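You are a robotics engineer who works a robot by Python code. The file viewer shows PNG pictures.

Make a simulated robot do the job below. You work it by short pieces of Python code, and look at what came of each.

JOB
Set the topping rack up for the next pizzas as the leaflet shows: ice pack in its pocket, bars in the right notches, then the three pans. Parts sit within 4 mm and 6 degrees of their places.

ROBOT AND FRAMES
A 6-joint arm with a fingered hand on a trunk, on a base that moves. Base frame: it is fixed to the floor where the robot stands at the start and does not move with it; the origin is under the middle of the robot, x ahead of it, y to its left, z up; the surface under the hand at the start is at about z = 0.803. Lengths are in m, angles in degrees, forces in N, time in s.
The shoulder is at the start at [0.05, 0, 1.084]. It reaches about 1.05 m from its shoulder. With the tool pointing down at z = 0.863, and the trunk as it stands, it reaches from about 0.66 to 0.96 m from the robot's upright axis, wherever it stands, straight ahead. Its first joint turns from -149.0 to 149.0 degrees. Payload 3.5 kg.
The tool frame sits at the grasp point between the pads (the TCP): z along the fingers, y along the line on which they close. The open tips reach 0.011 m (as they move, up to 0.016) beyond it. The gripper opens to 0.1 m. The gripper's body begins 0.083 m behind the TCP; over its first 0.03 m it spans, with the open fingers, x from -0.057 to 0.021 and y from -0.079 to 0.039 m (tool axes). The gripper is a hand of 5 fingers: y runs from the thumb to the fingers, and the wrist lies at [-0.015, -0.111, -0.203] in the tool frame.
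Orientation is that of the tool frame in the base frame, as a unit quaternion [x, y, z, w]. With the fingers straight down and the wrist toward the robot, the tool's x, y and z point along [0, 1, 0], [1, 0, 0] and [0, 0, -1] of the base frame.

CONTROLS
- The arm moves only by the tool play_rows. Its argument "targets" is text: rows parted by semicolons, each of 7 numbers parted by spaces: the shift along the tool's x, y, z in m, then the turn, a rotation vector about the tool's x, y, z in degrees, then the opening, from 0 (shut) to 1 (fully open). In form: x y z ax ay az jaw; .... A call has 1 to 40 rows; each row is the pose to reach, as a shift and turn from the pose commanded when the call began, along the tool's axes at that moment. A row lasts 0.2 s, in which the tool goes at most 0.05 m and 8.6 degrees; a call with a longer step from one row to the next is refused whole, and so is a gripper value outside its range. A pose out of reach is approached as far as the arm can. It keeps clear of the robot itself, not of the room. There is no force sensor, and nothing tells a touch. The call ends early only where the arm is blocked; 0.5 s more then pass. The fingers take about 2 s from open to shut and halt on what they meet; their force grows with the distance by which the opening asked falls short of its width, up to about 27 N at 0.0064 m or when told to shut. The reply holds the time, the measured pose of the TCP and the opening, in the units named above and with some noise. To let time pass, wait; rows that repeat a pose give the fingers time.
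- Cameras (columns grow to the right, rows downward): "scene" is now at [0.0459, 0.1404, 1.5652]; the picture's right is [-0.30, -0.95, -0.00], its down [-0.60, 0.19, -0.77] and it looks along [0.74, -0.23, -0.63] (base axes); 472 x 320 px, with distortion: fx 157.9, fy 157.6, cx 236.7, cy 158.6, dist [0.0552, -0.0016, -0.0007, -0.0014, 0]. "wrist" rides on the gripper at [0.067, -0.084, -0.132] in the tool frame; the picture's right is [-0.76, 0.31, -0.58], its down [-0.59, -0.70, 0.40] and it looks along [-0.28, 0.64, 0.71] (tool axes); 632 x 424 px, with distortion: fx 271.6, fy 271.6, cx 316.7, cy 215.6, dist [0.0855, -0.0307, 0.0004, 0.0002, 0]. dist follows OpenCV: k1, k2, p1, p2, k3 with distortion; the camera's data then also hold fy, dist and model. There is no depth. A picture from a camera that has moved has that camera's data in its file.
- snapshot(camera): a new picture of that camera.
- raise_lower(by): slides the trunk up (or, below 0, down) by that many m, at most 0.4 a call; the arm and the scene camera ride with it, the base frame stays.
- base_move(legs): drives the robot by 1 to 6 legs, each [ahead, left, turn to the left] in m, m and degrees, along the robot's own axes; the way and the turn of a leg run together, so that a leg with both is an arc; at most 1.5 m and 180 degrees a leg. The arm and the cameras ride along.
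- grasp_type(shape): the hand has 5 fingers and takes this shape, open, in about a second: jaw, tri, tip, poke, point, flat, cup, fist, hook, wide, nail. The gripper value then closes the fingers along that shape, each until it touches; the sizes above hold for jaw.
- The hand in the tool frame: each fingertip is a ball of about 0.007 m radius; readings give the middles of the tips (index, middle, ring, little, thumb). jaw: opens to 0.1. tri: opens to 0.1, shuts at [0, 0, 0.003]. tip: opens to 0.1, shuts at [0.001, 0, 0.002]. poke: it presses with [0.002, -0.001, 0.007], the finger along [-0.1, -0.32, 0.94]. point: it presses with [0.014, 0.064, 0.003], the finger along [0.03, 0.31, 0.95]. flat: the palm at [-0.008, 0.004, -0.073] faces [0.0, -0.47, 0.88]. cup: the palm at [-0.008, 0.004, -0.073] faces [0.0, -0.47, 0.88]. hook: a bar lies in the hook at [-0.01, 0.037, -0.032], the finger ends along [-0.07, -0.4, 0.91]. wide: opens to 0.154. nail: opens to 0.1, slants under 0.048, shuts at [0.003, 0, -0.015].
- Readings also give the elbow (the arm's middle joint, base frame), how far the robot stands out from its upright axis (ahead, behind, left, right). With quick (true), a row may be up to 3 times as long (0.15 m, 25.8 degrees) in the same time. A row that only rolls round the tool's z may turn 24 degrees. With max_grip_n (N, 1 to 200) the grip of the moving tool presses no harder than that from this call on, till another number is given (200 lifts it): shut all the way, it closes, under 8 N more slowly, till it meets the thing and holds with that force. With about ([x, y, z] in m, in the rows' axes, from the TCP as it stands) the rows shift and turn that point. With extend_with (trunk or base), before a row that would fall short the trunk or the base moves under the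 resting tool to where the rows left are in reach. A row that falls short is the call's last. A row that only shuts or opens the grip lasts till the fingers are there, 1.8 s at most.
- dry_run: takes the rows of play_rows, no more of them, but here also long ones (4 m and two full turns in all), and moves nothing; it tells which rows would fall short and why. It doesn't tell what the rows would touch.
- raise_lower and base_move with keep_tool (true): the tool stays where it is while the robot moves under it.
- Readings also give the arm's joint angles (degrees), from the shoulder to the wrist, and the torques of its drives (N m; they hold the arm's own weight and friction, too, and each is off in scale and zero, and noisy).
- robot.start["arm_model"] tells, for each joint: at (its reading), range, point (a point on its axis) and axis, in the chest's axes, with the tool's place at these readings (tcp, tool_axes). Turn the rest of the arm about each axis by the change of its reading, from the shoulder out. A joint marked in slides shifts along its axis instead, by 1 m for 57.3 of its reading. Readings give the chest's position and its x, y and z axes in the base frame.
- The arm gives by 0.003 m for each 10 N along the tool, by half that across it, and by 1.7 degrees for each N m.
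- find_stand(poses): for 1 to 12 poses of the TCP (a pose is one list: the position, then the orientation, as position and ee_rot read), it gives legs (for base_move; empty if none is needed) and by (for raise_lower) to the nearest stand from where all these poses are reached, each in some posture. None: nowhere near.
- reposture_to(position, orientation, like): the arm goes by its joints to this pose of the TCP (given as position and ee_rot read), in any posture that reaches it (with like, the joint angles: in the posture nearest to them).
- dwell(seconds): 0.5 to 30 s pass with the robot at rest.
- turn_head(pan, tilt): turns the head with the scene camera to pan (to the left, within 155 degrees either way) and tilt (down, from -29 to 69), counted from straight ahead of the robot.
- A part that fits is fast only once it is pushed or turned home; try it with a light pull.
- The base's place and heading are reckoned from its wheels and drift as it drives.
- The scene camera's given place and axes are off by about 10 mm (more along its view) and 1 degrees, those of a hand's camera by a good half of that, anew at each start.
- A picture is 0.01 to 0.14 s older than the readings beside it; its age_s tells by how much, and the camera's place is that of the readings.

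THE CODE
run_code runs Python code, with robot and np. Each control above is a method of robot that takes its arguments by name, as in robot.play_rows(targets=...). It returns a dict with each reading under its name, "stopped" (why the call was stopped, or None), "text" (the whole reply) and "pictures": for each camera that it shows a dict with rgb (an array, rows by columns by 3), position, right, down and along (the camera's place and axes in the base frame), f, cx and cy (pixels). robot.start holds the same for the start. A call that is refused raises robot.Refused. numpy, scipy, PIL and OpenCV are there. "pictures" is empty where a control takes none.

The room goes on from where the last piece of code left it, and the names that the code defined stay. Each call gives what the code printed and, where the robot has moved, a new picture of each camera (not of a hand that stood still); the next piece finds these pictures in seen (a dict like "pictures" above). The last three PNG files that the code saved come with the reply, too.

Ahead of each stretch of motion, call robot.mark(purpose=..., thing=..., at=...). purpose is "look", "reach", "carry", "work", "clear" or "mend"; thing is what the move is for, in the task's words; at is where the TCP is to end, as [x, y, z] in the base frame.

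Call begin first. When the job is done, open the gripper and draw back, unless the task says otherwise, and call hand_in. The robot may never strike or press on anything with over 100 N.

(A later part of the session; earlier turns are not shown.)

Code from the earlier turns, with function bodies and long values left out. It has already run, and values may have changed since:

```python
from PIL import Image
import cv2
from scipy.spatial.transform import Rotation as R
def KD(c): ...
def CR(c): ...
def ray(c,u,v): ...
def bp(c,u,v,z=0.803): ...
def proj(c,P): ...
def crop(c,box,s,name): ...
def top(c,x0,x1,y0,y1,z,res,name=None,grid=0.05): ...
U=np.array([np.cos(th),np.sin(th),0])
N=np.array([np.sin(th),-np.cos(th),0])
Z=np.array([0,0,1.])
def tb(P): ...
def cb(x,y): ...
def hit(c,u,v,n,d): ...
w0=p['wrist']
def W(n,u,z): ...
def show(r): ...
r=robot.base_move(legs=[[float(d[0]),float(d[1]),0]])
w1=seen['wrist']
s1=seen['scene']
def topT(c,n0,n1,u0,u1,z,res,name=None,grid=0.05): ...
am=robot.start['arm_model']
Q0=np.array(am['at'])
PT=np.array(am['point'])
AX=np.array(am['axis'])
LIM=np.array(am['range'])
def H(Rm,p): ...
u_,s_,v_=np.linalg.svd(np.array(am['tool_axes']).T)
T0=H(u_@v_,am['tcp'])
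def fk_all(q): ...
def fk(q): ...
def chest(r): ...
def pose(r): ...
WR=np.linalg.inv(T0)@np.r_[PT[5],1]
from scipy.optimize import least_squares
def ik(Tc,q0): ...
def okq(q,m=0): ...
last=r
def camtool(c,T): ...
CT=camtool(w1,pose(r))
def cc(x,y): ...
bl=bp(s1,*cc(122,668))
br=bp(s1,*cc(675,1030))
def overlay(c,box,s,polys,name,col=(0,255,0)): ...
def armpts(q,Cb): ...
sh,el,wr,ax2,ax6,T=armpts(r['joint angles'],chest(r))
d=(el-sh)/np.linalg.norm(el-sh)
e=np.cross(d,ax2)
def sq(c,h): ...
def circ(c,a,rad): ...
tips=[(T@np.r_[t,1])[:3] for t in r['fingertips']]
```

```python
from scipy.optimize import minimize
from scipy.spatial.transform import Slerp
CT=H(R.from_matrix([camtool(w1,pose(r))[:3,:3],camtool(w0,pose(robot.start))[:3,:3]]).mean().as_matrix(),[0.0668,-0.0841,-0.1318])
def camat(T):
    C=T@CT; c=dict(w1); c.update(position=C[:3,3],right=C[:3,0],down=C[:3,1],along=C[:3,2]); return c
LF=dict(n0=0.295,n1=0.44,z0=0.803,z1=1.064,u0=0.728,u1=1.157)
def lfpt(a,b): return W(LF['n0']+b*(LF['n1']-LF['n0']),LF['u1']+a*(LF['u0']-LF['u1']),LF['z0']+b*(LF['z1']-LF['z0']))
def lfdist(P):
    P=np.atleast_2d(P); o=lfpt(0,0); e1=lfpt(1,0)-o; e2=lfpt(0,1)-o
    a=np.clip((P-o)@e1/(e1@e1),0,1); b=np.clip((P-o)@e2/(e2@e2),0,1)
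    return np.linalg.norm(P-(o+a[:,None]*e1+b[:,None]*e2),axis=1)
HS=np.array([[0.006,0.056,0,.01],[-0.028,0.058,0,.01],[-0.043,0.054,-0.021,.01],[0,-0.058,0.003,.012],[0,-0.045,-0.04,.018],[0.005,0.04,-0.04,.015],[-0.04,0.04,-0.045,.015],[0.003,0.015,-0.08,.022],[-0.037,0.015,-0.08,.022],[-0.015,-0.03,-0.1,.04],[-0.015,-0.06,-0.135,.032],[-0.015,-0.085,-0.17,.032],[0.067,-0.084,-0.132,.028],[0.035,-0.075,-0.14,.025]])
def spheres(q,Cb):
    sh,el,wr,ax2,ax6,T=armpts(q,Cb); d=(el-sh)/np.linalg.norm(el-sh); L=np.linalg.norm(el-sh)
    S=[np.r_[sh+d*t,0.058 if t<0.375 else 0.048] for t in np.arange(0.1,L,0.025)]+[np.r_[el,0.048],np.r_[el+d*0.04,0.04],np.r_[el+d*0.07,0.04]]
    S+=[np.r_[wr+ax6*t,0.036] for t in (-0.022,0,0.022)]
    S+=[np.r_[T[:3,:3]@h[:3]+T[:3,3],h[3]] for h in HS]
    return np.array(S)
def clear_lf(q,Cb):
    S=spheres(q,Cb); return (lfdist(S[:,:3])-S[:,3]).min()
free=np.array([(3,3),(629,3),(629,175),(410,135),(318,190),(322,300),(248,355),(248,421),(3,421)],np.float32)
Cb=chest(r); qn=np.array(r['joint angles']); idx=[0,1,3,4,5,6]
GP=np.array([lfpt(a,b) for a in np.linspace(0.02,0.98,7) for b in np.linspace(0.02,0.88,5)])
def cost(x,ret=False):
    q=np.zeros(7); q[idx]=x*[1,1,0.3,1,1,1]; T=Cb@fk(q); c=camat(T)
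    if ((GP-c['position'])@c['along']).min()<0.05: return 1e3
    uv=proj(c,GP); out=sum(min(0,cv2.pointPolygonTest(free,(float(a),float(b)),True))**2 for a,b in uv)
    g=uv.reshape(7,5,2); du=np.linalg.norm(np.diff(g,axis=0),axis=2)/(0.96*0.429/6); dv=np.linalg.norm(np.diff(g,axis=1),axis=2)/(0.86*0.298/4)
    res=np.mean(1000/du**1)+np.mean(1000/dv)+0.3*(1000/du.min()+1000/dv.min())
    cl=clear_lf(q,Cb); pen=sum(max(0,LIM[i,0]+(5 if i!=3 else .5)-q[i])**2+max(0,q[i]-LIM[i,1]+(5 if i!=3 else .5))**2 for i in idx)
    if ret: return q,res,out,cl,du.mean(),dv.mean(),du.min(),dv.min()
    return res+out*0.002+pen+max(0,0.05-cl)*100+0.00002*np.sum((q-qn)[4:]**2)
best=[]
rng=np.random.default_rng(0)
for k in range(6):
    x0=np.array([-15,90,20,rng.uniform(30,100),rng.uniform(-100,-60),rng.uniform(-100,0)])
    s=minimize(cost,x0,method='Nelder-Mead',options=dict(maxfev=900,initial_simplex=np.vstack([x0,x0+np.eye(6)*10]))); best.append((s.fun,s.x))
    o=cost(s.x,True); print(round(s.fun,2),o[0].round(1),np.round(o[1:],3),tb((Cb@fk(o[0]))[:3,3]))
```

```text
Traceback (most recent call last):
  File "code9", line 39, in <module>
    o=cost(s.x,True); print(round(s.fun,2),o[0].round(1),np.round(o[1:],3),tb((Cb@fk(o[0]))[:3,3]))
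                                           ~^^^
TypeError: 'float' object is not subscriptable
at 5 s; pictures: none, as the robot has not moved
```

```python
cands=[]
for k in range(1500):
    x0=np.array([rng.uniform(-35,0),rng.uniform(78,100),rng.uniform(3,50),rng.uniform(-60,150),rng.uniform(-112,-40),rng.uniform(-170,170)])
    cands.append((cost(x0),x0))
cands.sort(key=lambda a:a[0]); best=[]
for f0,x0 in cands[:7]:
    s=minimize(cost,x0,method='Nelder-Mead',options=dict(maxfev=900,initial_simplex=np.vstack([x0,x0+np.eye(6)*6]))); best.append((s.fun,s.x))
    o=cost(s.x,True); print(round(s.fun,2),o[0].round(1),np.round(o[1:],3),tb((Cb@fk(o[0]))[:3,3]),tb(camat(Cb@fk(o[0]))['position']))
```

```text
3.18 [ -42.5   66.4    0.    15.8  -61.  -100.6 -112.6] [2.93100e+00 3.49500e+00 1.34000e-01 8.72805e+02 9.96442e+02 7.48924e+02
 8.35328e+02] [0.141 1.074 0.857] [0.004 1.063 0.957]
5.18 [-17.8 100.6   0.    0.5 -21.7 -94.  167. ] [4.14900e+00 9.65600e+00 1.44000e-01 8.52107e+02 7.24660e+02 5.77755e+02
 3.78775e+02] [0.254 0.914 1.098] [0.254 0.896 1.267]
4.93 [-56.9  75.9   0.    0.5 -49.8 -98.5 162.4] [3.88500e+00 2.74700e+00 2.75000e-01 7.24669e+02 7.59720e+02 5.16601e+02
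 5.66452e+02] [0.009 0.908 0.952] [-0.083  0.944  1.09 ]
2.95 [ -42.8   53.4    0.    10.6  -75.1  -91.9 -108.1] [2.65100e+00 4.09300e+00 9.50000e-02 9.96101e+02 9.90747e+02 9.50036e+02
 9.34441e+02] [0.166 0.966 0.806] [0.019 0.928 0.882]
2.83 [-13.1 102.5   0.    4.6 -38.7 -81.3   8.8] [2.66200e+00 3.00000e+00 8.30000e-02 9.84718e+02 9.95751e+02 9.31561e+02
 9.42809e+02] [0.348 0.927 1.147] [0.204 0.968 1.228]
3.55 [-18.1 103.3   0.    7.1 -36.1 -90.6 -39.5] [3.44700e+00 8.05500e+00 1.16000e-01 8.26518e+02 7.58152e+02 6.81630e+02
 6.64309e+02] [0.316 0.95  1.17 ] [0.167 0.945 1.251]
3.35 [-21.4 100.4   0.    7.4 -40.4 -90.5 -19.3] [3.22600e+00 1.71600e+00 1.17000e-01 8.28250e+02 8.05773e+02 7.74604e+02
 7.77771e+02] [0.289 0.969 1.143] [0.136 0.985 1.216]
at 5 s; pictures: none, as the robot has not moved
```

```python
def meanpose(k=6,cam='wrist'):
    rs=[robot.snapshot(camera=cam) for _ in range(k)]
    return rs
t=robot.snapshot(camera='wrist'); print(t.keys())
def resample(path,jaws,dmax=0.04,amax=7.5,ease=True):
    # path: dense list of poses ; returns poses at row times
    ds=[0]
    for A,B in zip(path[:-1],path[1:]):
        dd=np.linalg.norm(B[:3,3]-A[:3,3]); da=np.degrees(R.from_matrix(A[:3,:3].T@B[:3,:3]).magnitude())
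        ds.append(max(dd/dmax,da/amax,1e-6))
    s=np.cumsum(ds); L=s[-1]
    n=int(np.ceil(L+(1.0 if ease and L>1 else 0))); n=max(n,1)
    w=np.ones(n)
    if ease and n>=3: w[0]=0.55; w[-1]=0.45
    ts=np.cumsum(w)/w.sum()*L; ts[-1]=L
    sl=Slerp(s,R.from_matrix([A[:3,:3] for A in path])); P=np.array([A[:3,3] for A in path])
    return [H(sl(min(t,L)).as_matrix(),[np.interp(t,s,P[:,i]) for i in range(3)]) for t in ts],list(np.interp(ts,s,jaws))
def rowstr(poses,jaws,base):
    out=[]
    for A,j in zip(poses,jaws):
        D=np.linalg.inv(base)@A; rv=np.degrees(R.from_matrix(D[:3,:3]).as_rotvec())
        out.append('%.5f %.5f %.5f %.3f %.3f %.3f %.4f'%(*D[:3,3],*rv,j))
    return '; '.join(out)
def play(poses,jaws,**kw):
    global cmd,last,jaw
    for i in range(0,len(poses),40):
        ps,js=poses[i:i+40],jaws[i:i+40]
        r=robot.play_rows(targets=rowstr(ps,js,cmd),**kw); last=r; jaw=js[-1]
        err=pose(r)[:3,3]-ps[-1][:3,3]; ea=np.degrees(R.from_matrix(pose(r)[:3,:3]@ps[-1][:3,:3].T).as_rotvec())
        print('t',r['time'],'tcp',tb(r['position']),'err mm',np.round([err@N*1e3,err@U*1e3,err[2]*1e3],1),'deg',np.round([ea@N,ea@U,ea[2]],1),'gap',r['finger_gap'],'q',r['joint angles'],'stopped',r['stopped'])
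        if r['stopped']:
            print(r['text']); cmd=pose(r); return r
        cmd=ps[-1].copy()
    return r
def check(poses,Cb=None,q0=None,verbose=True):
    Cb=chest(last) if Cb is None else Cb; q=np.array(last['joint angles']) if q0 is None else q0; qs=[]; cl=[]
    for A in poses:
        q,e=ik(np.linalg.inv(Cb)@A,q); qs.append(q); cl.append(clear_lf(q,Cb))
        if e>0.05 or not okq(q): print('  bad',tb(A[:3,3]),q.round(1),round(e,3))
    qs=np.array(qs)
    if verbose: print('rows',len(poses),'min leaflet clear %.3f at %d'%(min(cl),np.argmin(cl)),'qmin',qs.min(0).round(1),'qmax',qs.max(0).round(1),'max step',np.abs(np.diff(qs,axis=0)).max(0).round(1) if len(qs)>1 else 0)
    return qs
cmd=pose(r); jaw=1.0; last=r
qg=cost(best[4][1],True)[0]
qa,_=ik(np.linalg.inv(Cb)@cmd,qn)
path=[]
for t in np.linspace(0,1,60):
    q=qa+(qg-qa)*t; q[1]+=3*np.sin(np.pi*t); path.append(Cb@fk(q))
ps,js=resample(path,[1]*60); check(ps)
print(robot.dry_run(targets=rowstr(ps,js,cmd))['text'])
```

```text
dict_keys(['stopped', 'text', 'taken', 'pictures'])
rows 14 min leaflet clear 0.067 at 11 qmin [-13.1 102.5   0.    4.6 -38.7 -86.6 -48.4] qmax [ 52.7 109.9   0.    5.2  27.1 -81.3   8.8] max step [5.4 1.2 0.  0.  5.4 0.4 4.7]
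every row is in reach
fingertips at the last pose, as now bent (base frame): [[1.01, 0.261, 1.137], [1.01, 0.244, 1.143], [1.009, 0.232, 1.155], [1.008, 0.232, 1.182], [0.898, 0.274, 1.149]]
at 5 s; pictures: scene, wrist
```

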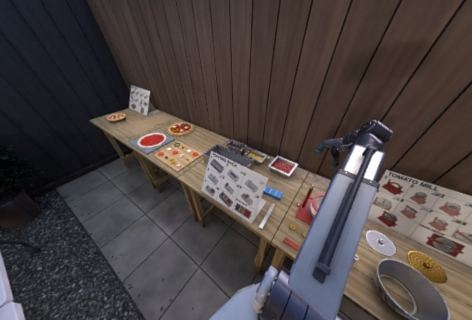

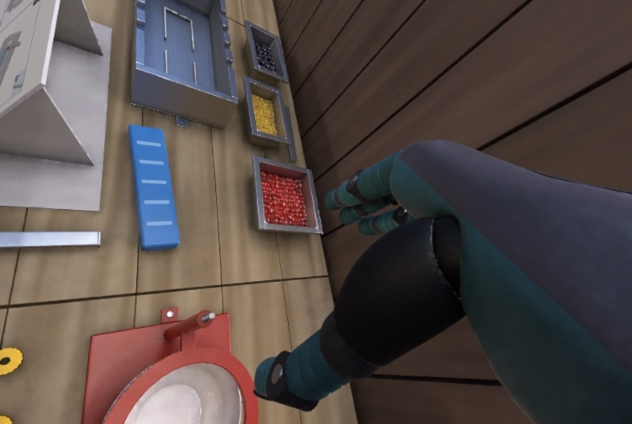

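```python
views={}
def snap(name=None,k=6,cam='wrist'):
    cs=[robot.snapshot(camera=cam)['pictures'][cam] for _ in range(k)]
    c=dict(cs[-1]); c['rgb']=np.clip(np.mean([x['rgb'].astype(float) for x in cs],0)+0.5,0,255).astype('u1')
    P=np.array([x['position'] for x in cs]); c['position']=P.mean(0)
    Rm=R.from_matrix([CR(x) for x in cs]).mean().as_matrix(); c['right'],c['down'],c['along']=Rm.T
    c['psd']=P.std(0); c['base']=last['robot x, y, heading']; c['cmd']=cmd.copy(); c['q']=last['joint angles']
    if name: views[name]=c
    return c
c=snap('v1'); print(c['psd'],c['position'],w1['position'])
views['v0']=w0
robot.mark(purpose='look',thing='leaflet',at=ps[-1][:3,3].tolist())
play(ps,js)
c=snap('leaf')
def rect_leaf(c,res=0.0003,name='a.png'):
    o=lfpt(0,1); e1=lfpt(1,1)-o; e2=lfpt(0,0)-o; L1=np.linalg.norm(e1); L2=np.linalg.norm(e2)
    a=np.arange(-0.015,L1+0.015,res); b=np.arange(-0.015,L2+0.015,res); A,B=np.meshgrid(a,b)
    P=o+A.reshape(-1,1)*e1/L1+B.reshape(-1,1)*e2/L2; uv=proj(c,P).astype('f4')
    im=cv2.remap(c['rgb'],uv[:,0].reshape(A.shape),uv[:,1].reshape(A.shape),cv2.INTER_LANCZOS4); Image.fromarray(im).save(name); return im
im=rect_leaf(c)
```

```text
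[1.11022302e-16 0.00000000e+00 2.22044605e-16] [ 0.6777 -0.105   1.3329] [ 0.6777 -0.105   1.3329]
t 8.7 tcp [0.349 0.929 1.145] err mm [ 0.7  2.  -2.3] deg [-0.1 -0.2 -0.1] gap 0.1 q [-12.9, 102.2, 0.0, 4.7, -38.8, -81.1, 8.7] stopped None
at 9 s; pictures: scene, wrist, a.png
```

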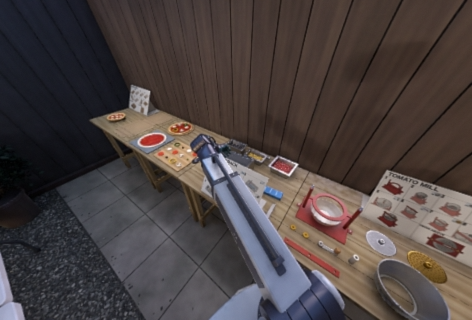

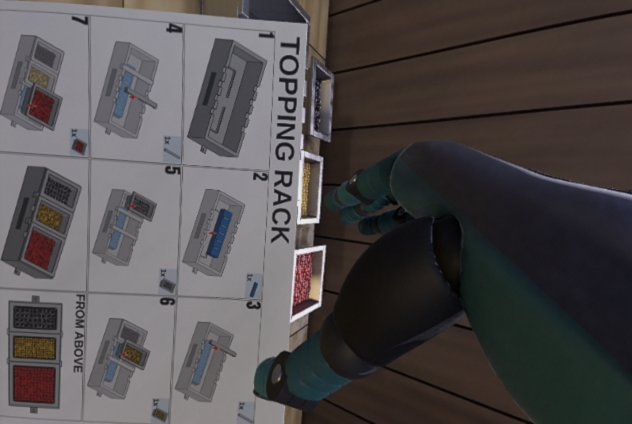

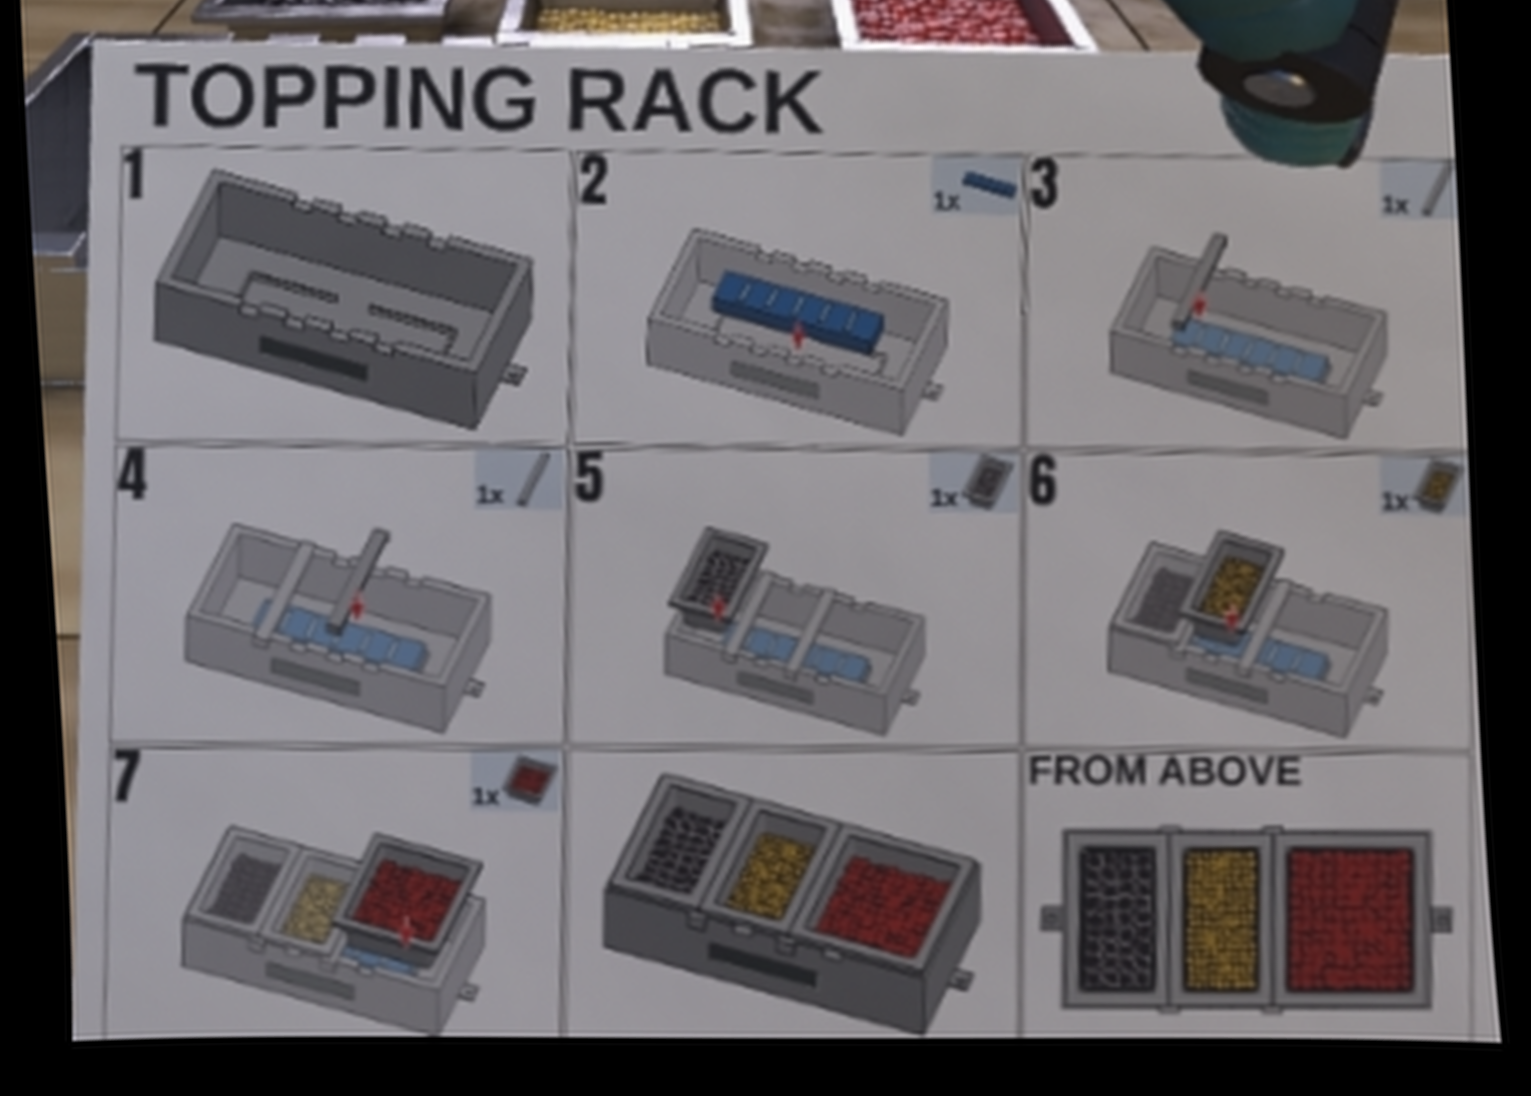

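```python
lv=views['leaf']
def tri(obs):
    A=np.zeros((3,3)); b=np.zeros(3)
    for c,u,v in obs:
        d=ray(c,u,v); M=np.eye(3)-np.outer(d,d); A+=M; b+=M@np.array(c['position'])
    P=np.linalg.solve(A,b); return P,[np.round(proj(c,P)[0]-[u,v],1) for c,u,v in obs]
crop(lv,(220,0,360,424),4,'a.png')
def G(n,u,z,yaw=0,ty=0,tx=0):
    # yaw: direction of tool y from +n toward +u ; ty, tx: tilts about tool y and x
    y=np.cos(np.radians(yaw))*N+np.sin(np.radians(yaw))*U; zz=-Z; x=np.cross(y,zz)
    return H(np.stack([x,y,zz],1)@R.from_euler('YX',[ty,tx],degrees=True).as_matrix(),W(n,u,z))
def Cat(n,u,z=1.213,head=0): return H(R.from_euler('z',head,degrees=True).as_matrix(),W(n,u,z))
def iks(Tc):
    # analytic, both wrist branches
    w=(Tc@WR)[:3]-PT[1]; L=np.linalg.norm(w); q=np.zeros(7)
    w0_=PT[5]-PT[1]; L0=np.linalg.norm(w0_)
    q[0]=Q0[0]-np.degrees(np.arctan2(w[1],w[0])-np.arctan2(w0_[1],w0_[0])); q[0]=(q[0]+180)%360-180
    q[1]=Q0[1]+np.degrees(np.arcsin(w[2]/L)-np.arcsin(w0_[2]/L0)); q[3]=Q0[3]+np.degrees(L-L0)
    q[4:]=[0,0,0]; Tz,o=fk_all(q); d=o[3][:3,:3]@AX[4]; p_=o[4][:3,:3]@AX[5]; d/=np.linalg.norm(d); p_=p_-d*(p_@d); p_/=np.linalg.norm(p_)
    B=np.stack([d,p_,np.cross(d,p_)],1); e=R.from_matrix(B.T@Tc[:3,:3]@Tz[:3,:3].T@B).as_euler('XYX',degrees=True)
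    out=[]
    for a in (e,[e[0]+180,-e[1],e[2]+180]):
        qq=q.copy(); qq[4:]=(np.array(a)+180)%360-180; out.append(qq)
    return out
print(iks(fk(qg)),qg)
print(tb(chest(last)[:3,3]))
import warnings; warnings.filterwarnings('ignore')
def report(T,C):
    o=[q for q in iks(np.linalg.inv(C)@T) if okq(q,1)]
    return (round(clear_lf(o[0],C),3),o[0].round(0)) if o else (-1,None)
print('pick')
for yaw in (5,185):
  for ty in (-30,-20,-10,0,10,20,30):
    res=[(report(G(0.554,0.78,0.816,yaw,ty),Cat(-0.01,u)),u) for u in np.arange(0.1,0.6,0.04)]
    b=max(res,key=lambda a:a[0][0]); print(yaw,ty,b,'here',report(G(0.554,0.78,0.816,yaw,ty),chest(last)))
print('place')
for yaw in (0,180):
  for ty in (-30,-20,-10,0,10,20,30):
    res=[(report(G(0.612,1.16,0.821,yaw,ty),Cat(-0.01,u)),u) for u in np.arange(1.0,1.8,0.04)]
    b=max(res,key=lambda a:a[0][0]); print(yaw,ty,b)
```

```text
[array([ -13.03405185,  102.43461051,    0.        ,    4.62085489,
        141.28236293,   81.25566925, -171.23024238]), array([-13.03405185, 102.43461051,   0.        ,   4.62085489,
       -38.71763707, -81.25566925,   8.76975762])] [-13.0590691  102.47974128   0.           4.62501002 -38.72095709
 -81.30579683   8.76178179]
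[-0.034  0.393  1.214]
pick
5 -30 ((np.float64(-0.031), array([  -1.,   74.,    0.,   16.,  132.,   74., -126.])), np.float64(0.22000000000000003)) here (np.float64(-0.035), array([  10.,   71.,    0.,   10.,  130.,   64., -131.]))
5 -20 ((np.float64(-0.033), array([  -3.,   75.,    0.,   18.,  137.,   70., -121.])), np.float64(0.14)) here (np.float64(-0.039), array([  12.,   71.,    0.,    8.,  136.,   57., -130.]))
5 -10 ((np.float64(-0.034), array([  -3.,   76.,    0.,   18.,  141.,   64., -117.])), np.float64(0.1)) here (np.float64(-0.039), array([  15.,   71.,    0.,    7.,  144.,   49., -131.]))
5 0 ((np.float64(-0.032), array([  -1.,   75.,    0.,   17.,  146.,   55., -115.])), np.float64(0.1)) here (np.float64(-0.039), array([  18.,   70.,    0.,    6.,  152.,   41., -133.]))
5 10 ((np.float64(-0.014), array([   0.,   74.,    0.,   15.,  150.,   46., -113.])), np.float64(0.1)) here (np.float64(-0.016), array([ 22.,  69.,   0.,   5., -16., -33.,  41.]))
5 20 ((np.float64(0.007), array([   2.,   73.,    0.,   14.,  155.,   36., -111.])), np.float64(0.1)) here (np.float64(0.001), array([ 25.,  68.,   0.,   5.,   1., -26.,  30.]))
5 30 ((np.float64(0.038), array([  44.,   63.,    0.,    1., -133.,   28.,  159.])), np.float64(0.54)) here (np.float64(0.031), array([  28.,   66.,    0.,    4., -155.,   22., -169.]))
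185 -30 ((np.float64(0.097), array([  22.,   74.,    0.,   18., -141.,   99.,   14.])), np.float64(0.26)) here (np.float64(0.063), array([  32.,   74.,    0.,   16., -145.,  104.,    6.]))
185 -20 ((np.float64(0.074), array([  20.,   76.,    0.,   19., -147.,  101.,   21.])), np.float64(0.26)) here (np.float64(0.04), array([  30.,   75.,    0.,   16., -152.,  105.,   12.]))
185 -10 ((np.float64(0.043), array([  20.,   76.,    0.,   18., -155.,  105.,   25.])), np.float64(0.30000000000000004)) here (np.float64(0.017), array([  27.,   75.,    0.,   17., -158.,  107.,   19.]))
185 0 ((np.float64(0.013), array([  21.,   76.,    0.,   18., -162.,  109.,   29.])), np.float64(0.3400000000000001)) here (np.float64(-0.004), array([  25.,   76.,    0.,   18.,   15., -110., -155.]))
185 10 ((np.float64(-0.016), array([  21.,   75.,    0.,   18.,   10., -112., -148.])), np.float64(0.38)) here (np.float64(-0.025), array([  23.,   76.,    0.,   19.,    9., -113., -150.]))
185 20 ((np.float64(-0.039), array([  32.,   73.,    0.,   14.,   -6., -114., -157.])), np.float64(0.5800000000000001)) here (-1, None)
185 30 ((-1, None), np.float64(0.1)) here (-1, None)
place
0 -30 ((np.float64(0.07), array([ 101.,   73.,    0.,   15., -160.,   30.,  110.])), np.float64(1.7200000000000006))
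0 -20 ((np.float64(0.045), array([ 105.,   76.,    0.,   17., -153.,   40.,  107.])), np.float64(1.7600000000000007))
0 -10 ((np.float64(0.029), array([ 104.,   76.,    0.,   17., -150.,   48.,  111.])), np.float64(1.7200000000000006))
0 0 ((np.float64(0.008), array([ 106.,   76.,    0.,   19., -145.,   57.,  114.])), np.float64(1.7200000000000006))
0 10 ((np.float64(-0.017), array([ 106.,   76.,    0.,   18., -141.,   64.,  118.])), np.float64(1.6800000000000006))
0 20 ((np.float64(-0.03), array([ 50.,  67.,   0.,   3.,  27., -30.,  -8.])), np.float64(1.0))
0 30 ((np.float64(-0.038), array([  53.,   65.,    0.,    3., -133.,   33.,  158.])), np.float64(1.0))
180 -30 ((np.float64(-0.024), array([  51.,   73.,    0.,   15., -153.,  111.,   -7.])), np.float64(1.0))
180 -20 ((np.float64(-0.017), array([  49.,   74.,    0.,   14., -160.,  111.,   -1.])), np.float64(1.0))
180 -10 ((np.float64(0.063), array([  80.,   76.,    0.,   19.,   -9., -114.,  150.])), np.float64(1.4400000000000004))
180 0 ((np.float64(0.095), array([  80.,   76.,    0.,   19.,  -16., -110.,  153.])), np.float64(1.4800000000000004))
180 10 ((np.float64(0.116), array([ 78.,  76.,   0.,  18., 157., 107., -21.])), np.float64(1.4800000000000004))
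180 20 ((np.float64(0.147), array([ 78.,  75.,   0.,  18., 149., 103., -17.])), np.float64(1.5200000000000005))
180 30 ((np.float64(0.178), array([ 79.,  74.,   0.,  19., 141., 100., -12.])), np.float64(1.5600000000000005))
at 9 s; pictures: a.png
```

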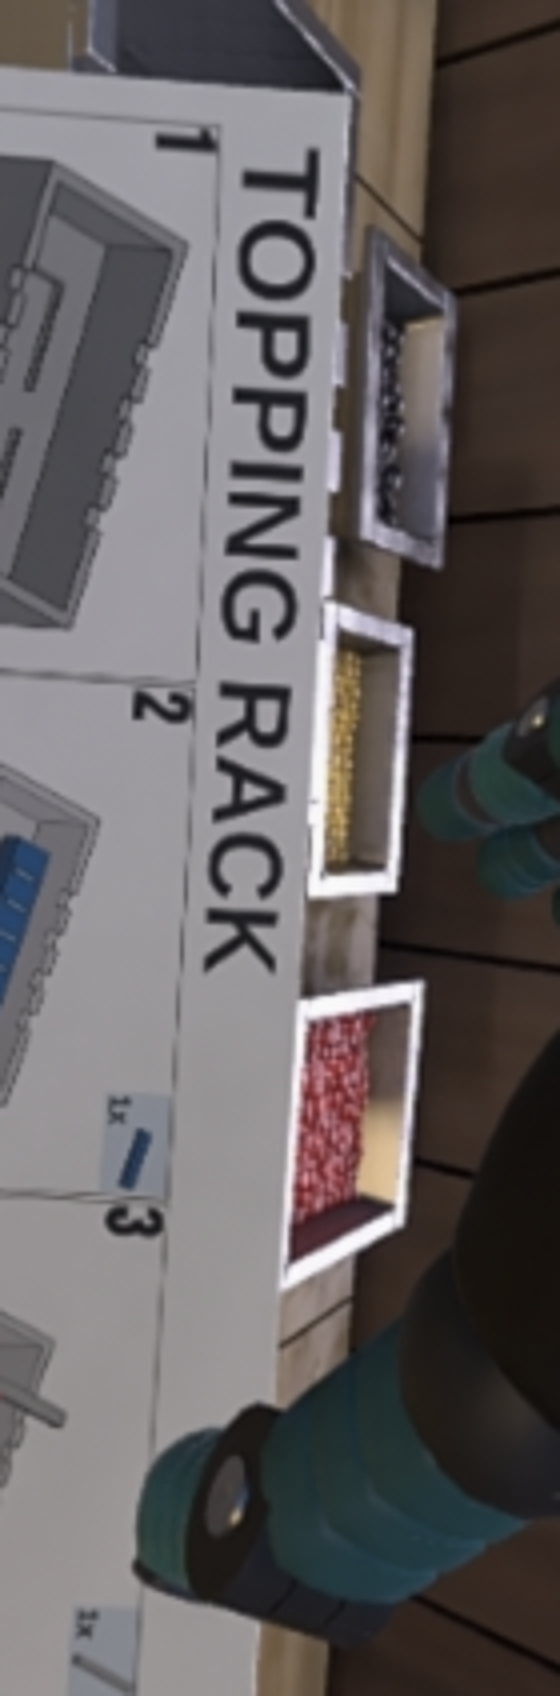

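```python
v1=views['v1']
def cl_(x,y): return (220+x/4-0.5,y/4-0.5)
def c1(x,y): return (100+x/5-0.5,y/5-0.5)
for nm,a,b in [('black back-left',(455,292),(888,180)),('black back-right',(441,567),(945,414)),('black front-right',(360,541),(770,340)),('black front-left',(372,228),(728,103)),('yel back-left',(413,630),(902,447)),('yel back-right',(396,891),(953,720)),('red back-left',(424,982),(1058,848)),('red back-right',(404,1226),(1116,1168))]:
    P,e=tri([(lv,*cl_(*a)),(v1,*c1(*b))]); print(nm,tb(P),e)
crop(lv,(230,380,330,424),10,'a.png'); crop(v1,(0,0,130,260),5,'b.png')
```

```text
black back-left [0.877 1.319 0.87 ] [array([ 0.9, -0.4]), array([-0.5,  0.8])]
black back-right [0.886 1.142 0.865] [array([ 0.6, -0.2]), array([-0.4,  0.5])]
black front-right [0.773 1.133 0.87 ] [array([ 1. , -0.4]), array([-0.7,  0.8])]
black front-left [0.774 1.312 0.868] [array([ 1.3, -0.6]), array([-0.7,  1.1])]
yel back-left [0.844 1.092 0.87 ] [array([ 1.1, -0.4]), array([-0.8,  0.9])]
yel back-right [0.846 0.917 0.865] [array([ 0.5, -0.2]), array([-0.4,  0.4])]
red back-left [0.897 0.849 0.865] [array([ 0.8, -0.3]), array([-0.7,  0.7])]
red back-right [0.892 0.673 0.861] [array([ 0.5, -0.3]), array([-0.5,  0.5])]
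at 9 s; pictures: a.png, b.png
```

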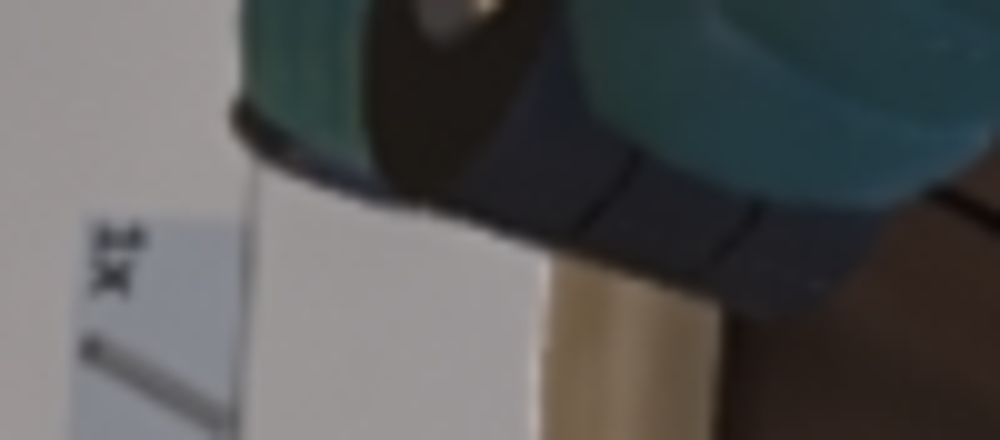

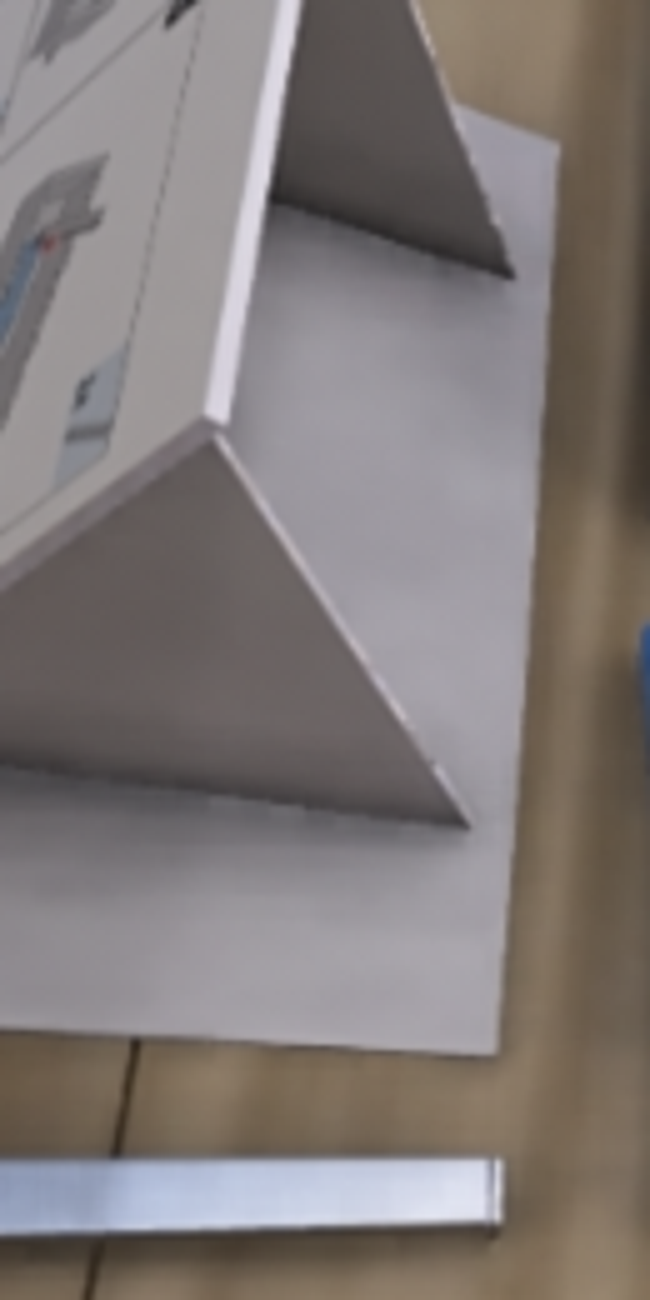

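```python
n_=np.cross(ray(lv,307.3,24),ray(lv,284,420))
for q in [(41,83),(56,0)]:
    print(tb(hit(v1,*q,n_,n_@lv['position'])))
Pa=hit(v1,41,83,n_,n_@lv['position']); Pb=hit(v1,56,0,n_,n_@lv['position'])
print('left corner',tb(hit(lv,307.3,24,Z,Pb[2])))
LF.update(n1=0.441,z1=1.066,u0=0.724,u1=1.156)
ice=[bp(v1,*c1(*q),0.823) for q in [(146,622),(316,646),(398,1218),(206,1236)]]
print([tb(a) for a in ice],tb(np.mean(ice,0)))
def jpath(qs,Cb,n=40):
    # smooth joint spline through the knots
    from scipy.interpolate import PchipInterpolator,CubicSpline
    qs=np.array(qs); w=np.array([1,1,0,1.5,.5,.5,.5]); s=np.r_[0,np.cumsum(np.linalg.norm(np.diff(qs,axis=0)*w,axis=1))]
    f=PchipInterpolator(s,qs)
    return [Cb@fk(f(t)) for t in np.linspace(0,s[-1],n*len(qs))]
def near(T,Cb,qref):
    o=iks(np.linalg.inv(Cb)@T); o=[q for q in o if np.sign(q[5])==np.sign(qref[5])][0]
    return ik(np.linalg.inv(Cb)@T,o)[0]
Cb=chest(last); qa=near(cmd,Cb,last['joint angles'])
keys={'rackFL':(0.52,1.355,.898),'rackBL':(.704,1.355,.898),'rackFR':(.52,.966,.898),'rackBR':(.704,.966,.898),'bar2L':(.89,1.1,.81),'bar2R':(.89,.91,.81),'redBR':(.892,.673,.867),'redFL':(.735,.85,.867),'blkBL':(.877,1.32,.867),'iceL':(.545,.9,.82),'iceR':(.565,.66,.82)}
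def vis(T,keys=keys):
    c=camat(T); out={}
    for k,v in keys.items():
        uv=proj(c,W(*v))[0]; out[k]=(int(uv[0]),int(uv[1]),'ok' if cv2.pointPolygonTest(free,(float(uv[0]),float(uv[1])),False)>0 and (W(*v)-c['position'])@c['along']>0 else 'X')
    return out
for T in [G(0.66,0.86,1.14,70,0,0),G(0.68,0.86,1.13,60,-10,-10),G(0.7,0.9,1.13,90,0,-10),G(0.72,0.88,1.15,45,0,-10)]:
    q=near(T,Cb,qa); print(q.round(0),okq(q),round(clear_lf(q,Cb),3),tb(camat(T)['position']),vis(T))
for T in [G(0.555,0.77,0.816,185,-14,0),G(0.555,0.77,0.816,185,-18,0),G(0.555,0.77,0.816,185,-18,-4),G(0.555,0.77,0.816,185,-18,4),G(0.555,0.77,0.88,185,-18,0),G(0.555,0.77,0.93,185,-18,0),G(0.555,0.77,0.93,185,-18,10)]:
    q=near(T,Cb,qa); print(q.round(0),okq(q),round(clear_lf(q,Cb),3),tb((T@WR)[:3]))
```

```text
[0.439 0.727 1.064]
[0.439 0.837 1.065]
left corner [0.445 1.146 1.065]
[array([0.516, 0.9  , 0.823]), array([0.57 , 0.907, 0.823]), array([0.592, 0.663, 0.823]), array([0.537, 0.658, 0.823])] [0.554 0.782 0.823]
[ 28. 100.   0.  14.  26. -73. -45.] True 0.199 [0.568 0.804 1.272] {'rackFL': (187, 30, 'ok'), 'rackBL': (276, 87, 'ok'), 'rackFR': (98, 210, 'ok'), 'rackBR': (250, 249, 'ok'), 'bar2L': (318, 228, 'ok'), 'bar2R': (315, 313, 'X'), 'redBR': (336, 498, 'X'), 'redFL': (248, 337, 'ok'), 'blkBL': (329, 142, 'ok'), 'iceL': (98, 286, 'ok'), 'iceR': (19, 551, 'X')}
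[ 27.  98.   0.  11.  21. -55. -42.] True 0.172 [0.553 0.811 1.232] {'rackFL': (70, -31, 'X'), 'rackBL': (197, 58, 'ok'), 'rackFR': (-53, 203, 'X'), 'rackBR': (183, 246, 'ok'), 'bar2L': (254, 219, 'ok'), 'bar2R': (258, 309, 'ok'), 'redBR': (293, 493, 'X'), 'redFL': (186, 348, 'ok'), 'blkBL': (261, 127, 'ok'), 'iceL': (-48, 313, 'X'), 'iceR': (230, 310, 'ok')}
[ 30.  97.   0.  18.  43. -78. -68.] True 0.178 [0.633 0.794 1.245] {'rackFL': (229, 105, 'ok'), 'rackBL': (296, 161, 'ok'), 'rackFR': (65, 219, 'ok'), 'rackBR': (217, 303, 'ok'), 'bar2L': (309, 305, 'ok'), 'bar2R': (280, 420, 'X'), 'redBR': (249, 660, 'X'), 'redFL': (174, 428, 'X'), 'blkBL': (338, 219, 'X'), 'iceL': (25, 310, 'ok'), 'iceR': (1580, -746, 'X')}
[ 26.  99.   0.  14.  16. -55. -21.] True 0.188 [0.598 0.852 1.265] {'rackFL': (-83, 14, 'X'), 'rackBL': (98, 64, 'ok'), 'rackFR': (-124, 342, 'X'), 'rackBR': (147, 290, 'ok'), 'bar2L': (228, 222, 'ok'), 'bar2R': (257, 312, 'ok'), 'redBR': (332, 471, 'X'), 'redFL': (186, 387, 'ok'), 'blkBL': (204, 121, 'ok'), 'iceL': (-66, 434, 'X'), 'iceR': (255, 324, 'ok')}
[  29.   75.    0.   16.   24. -107. -165.] True 0.029 [0.669 0.745 1.017]
[  30.   75.    0.   16.   26. -106. -167.] True 0.038 [0.67  0.731 1.014]
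[  30.   74.    0.   17.   27. -110. -167.] True 0.039 [0.684 0.735 1.006]
[  30.   75.    0.   15.   26. -102. -167.] True 0.036 [0.656 0.728 1.021]
[  30.   80.    0.   15.   27. -110. -165.] True 0.051 [0.67  0.731 1.078]
[  30.   83.    0.   15.   28. -114. -163.] True 0.074 [0.67  0.731 1.128]
[  30.   84.    0.   13.   25. -104. -163.] True 0.076 [0.634 0.723 1.143]
at 9 s; pictures: none, as the robot has not moved
```

```python
LF.update(u0=0.725,u1=1.149,n1=0.443)
qm=near(G(0.65,0.85,1.13,72,0,0),Cb,qa)
qk=(qa+qm)/2; qk[1]+=2.0
path=jpath([qa,qk,qm],Cb); path[0]=cmd
ps,js=resample(path,[1]*len(path)); qs=check(ps)
print([tb(a[:3,3]) for a in ps])
if min(clear_lf(q,Cb) for q in qs)>0.04:
    robot.mark(purpose='reach',thing='ice pack',at=W(0.555,0.77,0.816).tolist())
    play(ps,js); c=snap('v2'); print(camtool(c,pose(last))[:3,3],camtool(c,cmd)[:3,3])
    crop(c,(40,0,360,400),3.5,'a.png')
    topT(c,0.45,1.0,0.62,1.42,0.898,0.0006,'b.png')
```

```text
rows 10 min leaflet clear 0.046 at 2 qmin [-10.1  99.6   0.    5.1 -34.2 -80.7 -47.9] qmax [ 28.2 103.1   0.   13.4  27.  -74.    4.8] max step [5.3 0.9 0.  1.1 8.5 0.9 7.3]
[array([0.365, 0.927, 1.144]), array([0.398, 0.926, 1.138]), array([0.434, 0.923, 1.135]), array([0.469, 0.918, 1.135]), array([0.504, 0.911, 1.137]), array([0.538, 0.901, 1.137]), array([0.572, 0.889, 1.135]), array([0.604, 0.874, 1.133]), array([0.636, 0.858, 1.131]), array([0.65, 0.85, 1.13])]
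t 11.7 tcp [0.651 0.852 1.129] err mm [ 0.5  2.2 -1.4] deg [-0.3 -0.3 -0.1] gap 0.1 q [27.8, 99.5, 0.0, 13.5, 26.5, -73.6, -47.8] stopped None
[ 0.06719642 -0.08378843 -0.13164824] [ 0.06843313 -0.08101757 -0.13      ]
at 12 s; pictures: scene, wrist, a.png, b.png
```

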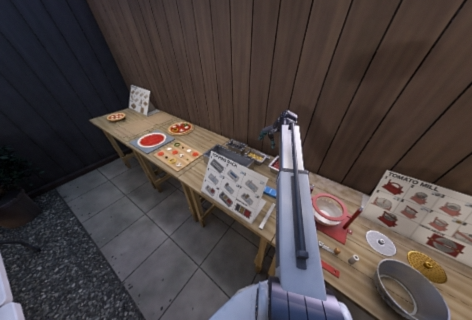

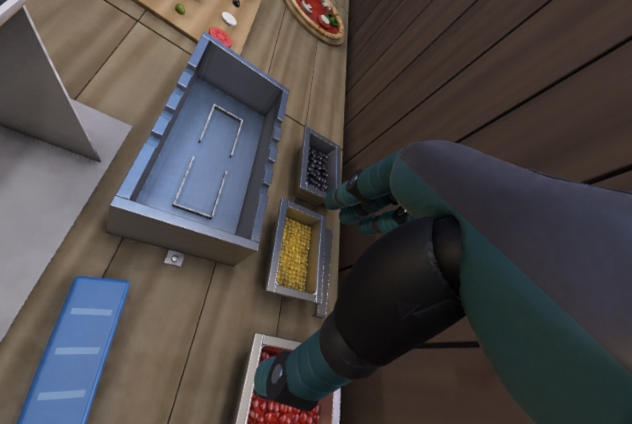

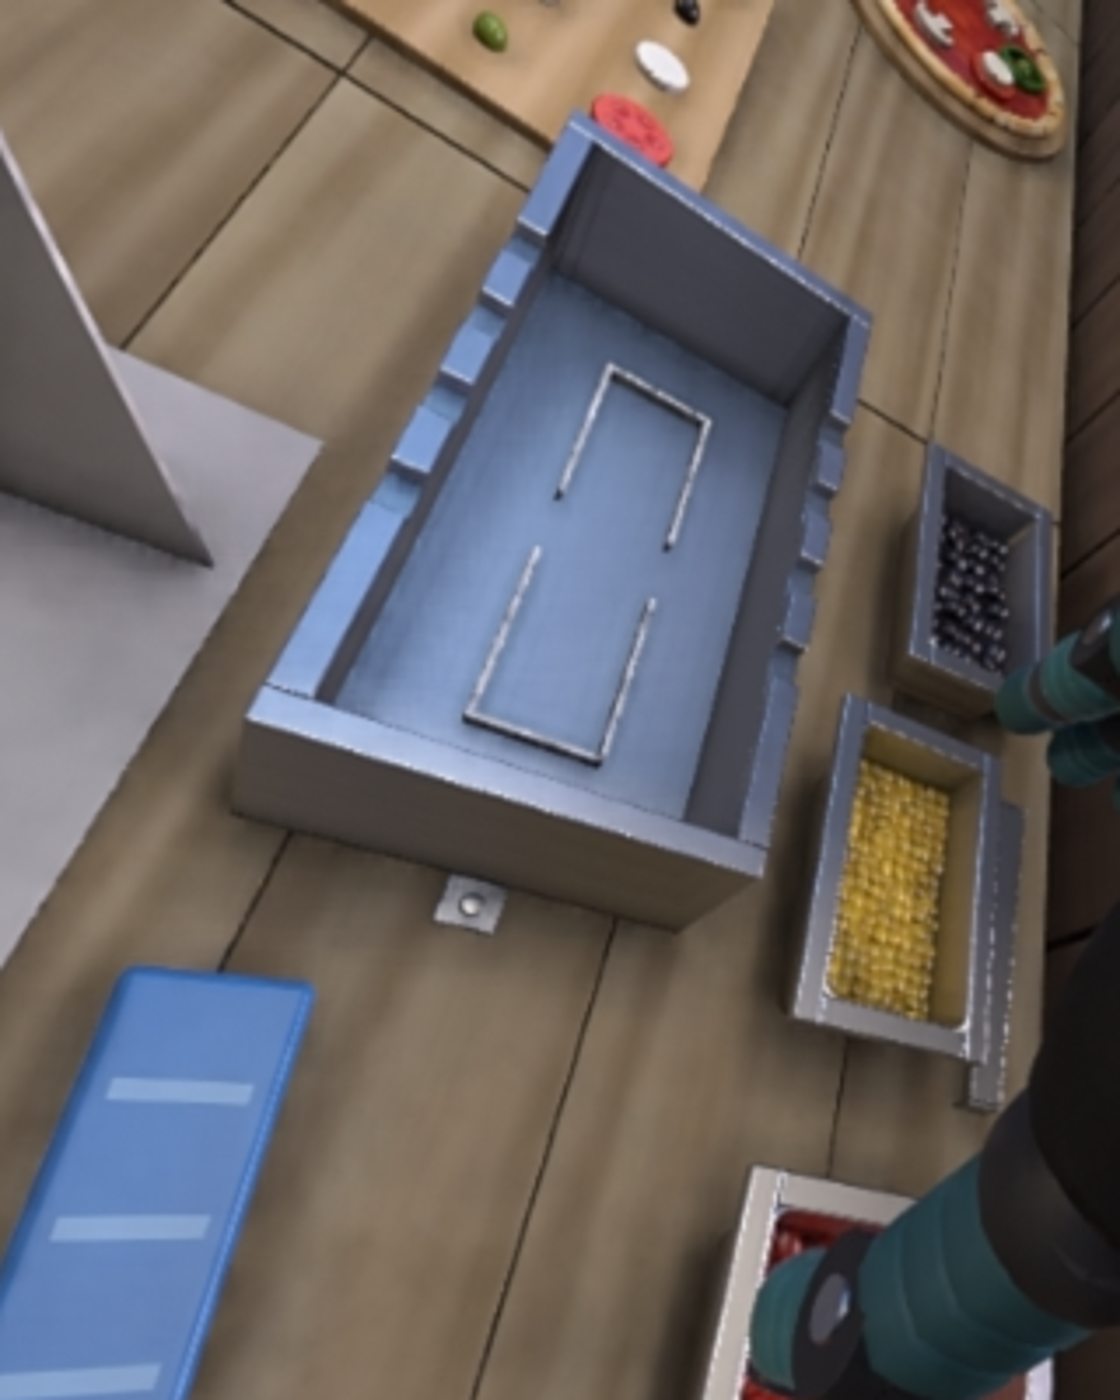

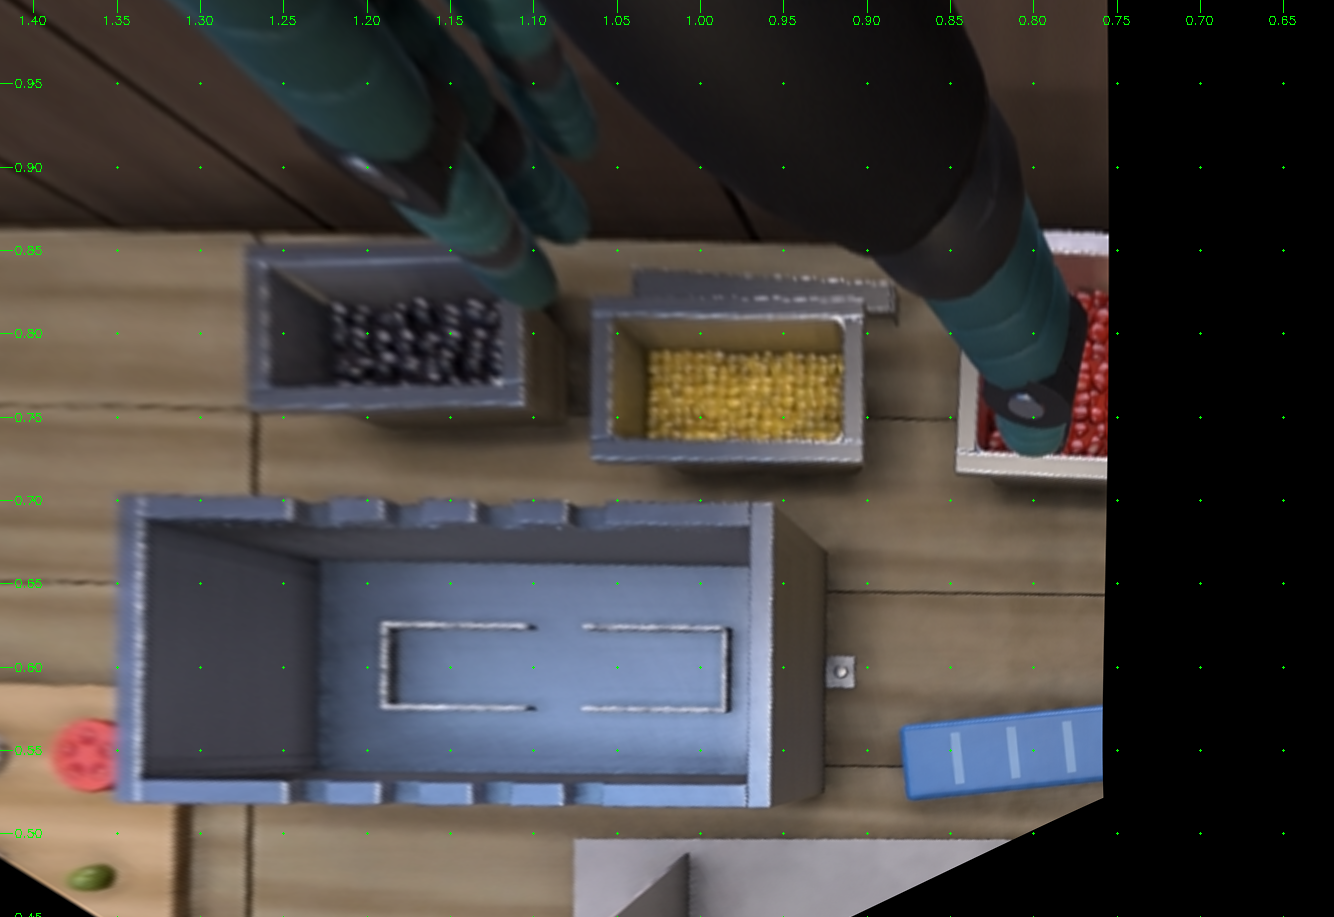

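```python
CT[:3,3]=[0.0668,-0.0840,-0.1318]
def Tof(c): return H(R.from_matrix(CR(c)).as_matrix(),c['position'])@np.linalg.inv(CT)
def sync(c=None):
    global cmd
    c=c or robot.snapshot(camera='wrist')['pictures']['wrist']; T=Tof(c)
    print('sync mm',(tb(T[:3,3]*1000)-tb(cmd[:3,3]*1000)).round(1),'deg',np.degrees(R.from_matrix(T[:3,:3]@cmd[:3,:3].T).magnitude()).round(2)); cmd=T
v2=views['v2']; sync(v2)
post=tri([(v1,211,315.5),(w0,210,101)]); print('post',tb(post[0]),post[1]); post=tri([(v1,211,315.5),(w0,186,0)]); print(tb(bp(v1,168,334)))
Cb=chest(last); qa=near(cmd,Cb,last['joint angles'])
Tpre=G(0.555,0.775,0.895,185,-18,4)
qp=near(Tpre,Cb,qa); qk=near(G(0.60,0.79,1.02,135,-10,6),Cb,qa); print(qa.round(),qk.round(),qp.round())
path=jpath([qa,qk,qp],Cb); path[0]=cmd
ps,js=resample(path,[1]*len(path)); qs=check(ps)
print([tb(a[:3,3]) for a in ps])
print(robot.dry_run(targets=rowstr(ps,js,cmd))['text'])
```

```text
sync mm [ 0.3  3.  -1.4] deg 0.39
post [0.662 0.537 0.778] [array([ 5. , -0.7]), array([-4.8, -0.7])]
[0.579 0.518 0.803]
[ 28. 100.   0.  13.  27. -73. -48.] [  31.   92.    0.   13.   32.  -94. -113.] [  30.   81.    0.   15.   26. -107. -164.]
rows 17 min leaflet clear 0.055 at 16 qmin [  28.2   81.1    0.    13.1   26.5 -107.4 -164. ] qmax [ 30.9  99.2   0.   14.5  32.4 -75.  -52. ] max step [0.6 1.7 0.  0.3 1.4 2.6 7.6]
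[array([0.647, 0.847, 1.123]), array([0.641, 0.837, 1.112]), array([0.635, 0.828, 1.1  ]), array([0.63 , 0.82 , 1.089]), array([0.624, 0.812, 1.076]), array([0.619, 0.805, 1.064]), array([0.614, 0.8  , 1.051]), array([0.608, 0.795, 1.038]), array([0.602, 0.791, 1.024]), array([0.596, 0.788, 1.011]), array([0.59 , 0.785, 0.996]), array([0.584, 0.783, 0.979]), array([0.579, 0.781, 0.962]), array([0.573, 0.779, 0.943]), array([0.566, 0.777, 0.924]), array([0.559, 0.776, 0.904]), array([0.555, 0.775, 0.895])]
every row is in reach
fingertips at the last pose, as now bent (base frame): [[0.912, 0.046, 0.89], [0.924, 0.059, 0.892], [0.935, 0.069, 0.901], [0.943, 0.072, 0.926], [0.99, -0.036, 0.896]]
at 12 s; pictures: scene, wrist
```

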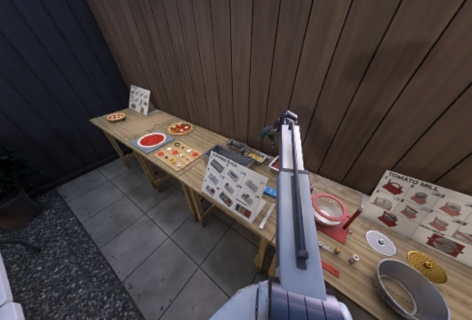

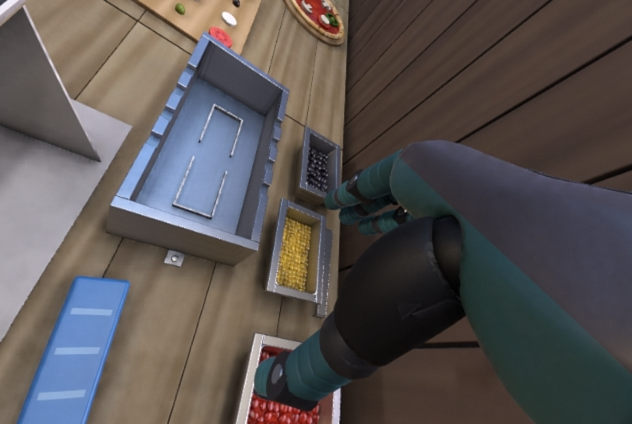

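```python
r=robot.grasp_type(shape='tri'); last=r; print(r['fingertips'])
js=list(np.linspace(1,0.78,len(ps)))
r=play(ps,js); print(r['fingertips'])
c=snap('v3'); print(tb(Tof(c)[:3,3]*1000)-tb(cmd[:3,3]*1000))
T=Tof(c); tips=[(T@np.r_[t,1])[:3] for t in r['fingertips']]
overlay(c,(0,0,480,424),2.8,[ice+[ice[0]]]+tips,'a.png')
s=snap(cam='scene',k=3); overlay(s,(240,130,340,230),10,[c['position']]+tips,'b.png');
```

```text
[[0.0076, 0.0553, 0.0001], [-0.0088, 0.0578, 0.0042], [-0.0251, -0.0154, -0.0383], [-0.0362, -0.0128, -0.0396], [-0.0002, -0.0579, 0.0033]]
t 16.5 tcp [0.555 0.773 0.896] err mm [ 0.1 -1.7  1.2] deg [0.1 0.2 0.3] gap 0.0789 q [29.5, 81.1, 0.0, 14.5, 26.5, -107.8, -164.2] stopped None
[[0.0088, 0.0463, 0.0037], [-0.0091, 0.0476, 0.0042], [-0.0236, -0.0165, -0.0412], [-0.0342, -0.0149, -0.0497], [0.0002, -0.0471, 0.0031]]
[-0.739 -1.415  0.652]
at 17 s; pictures: scene, wrist, a.png, b.png
```

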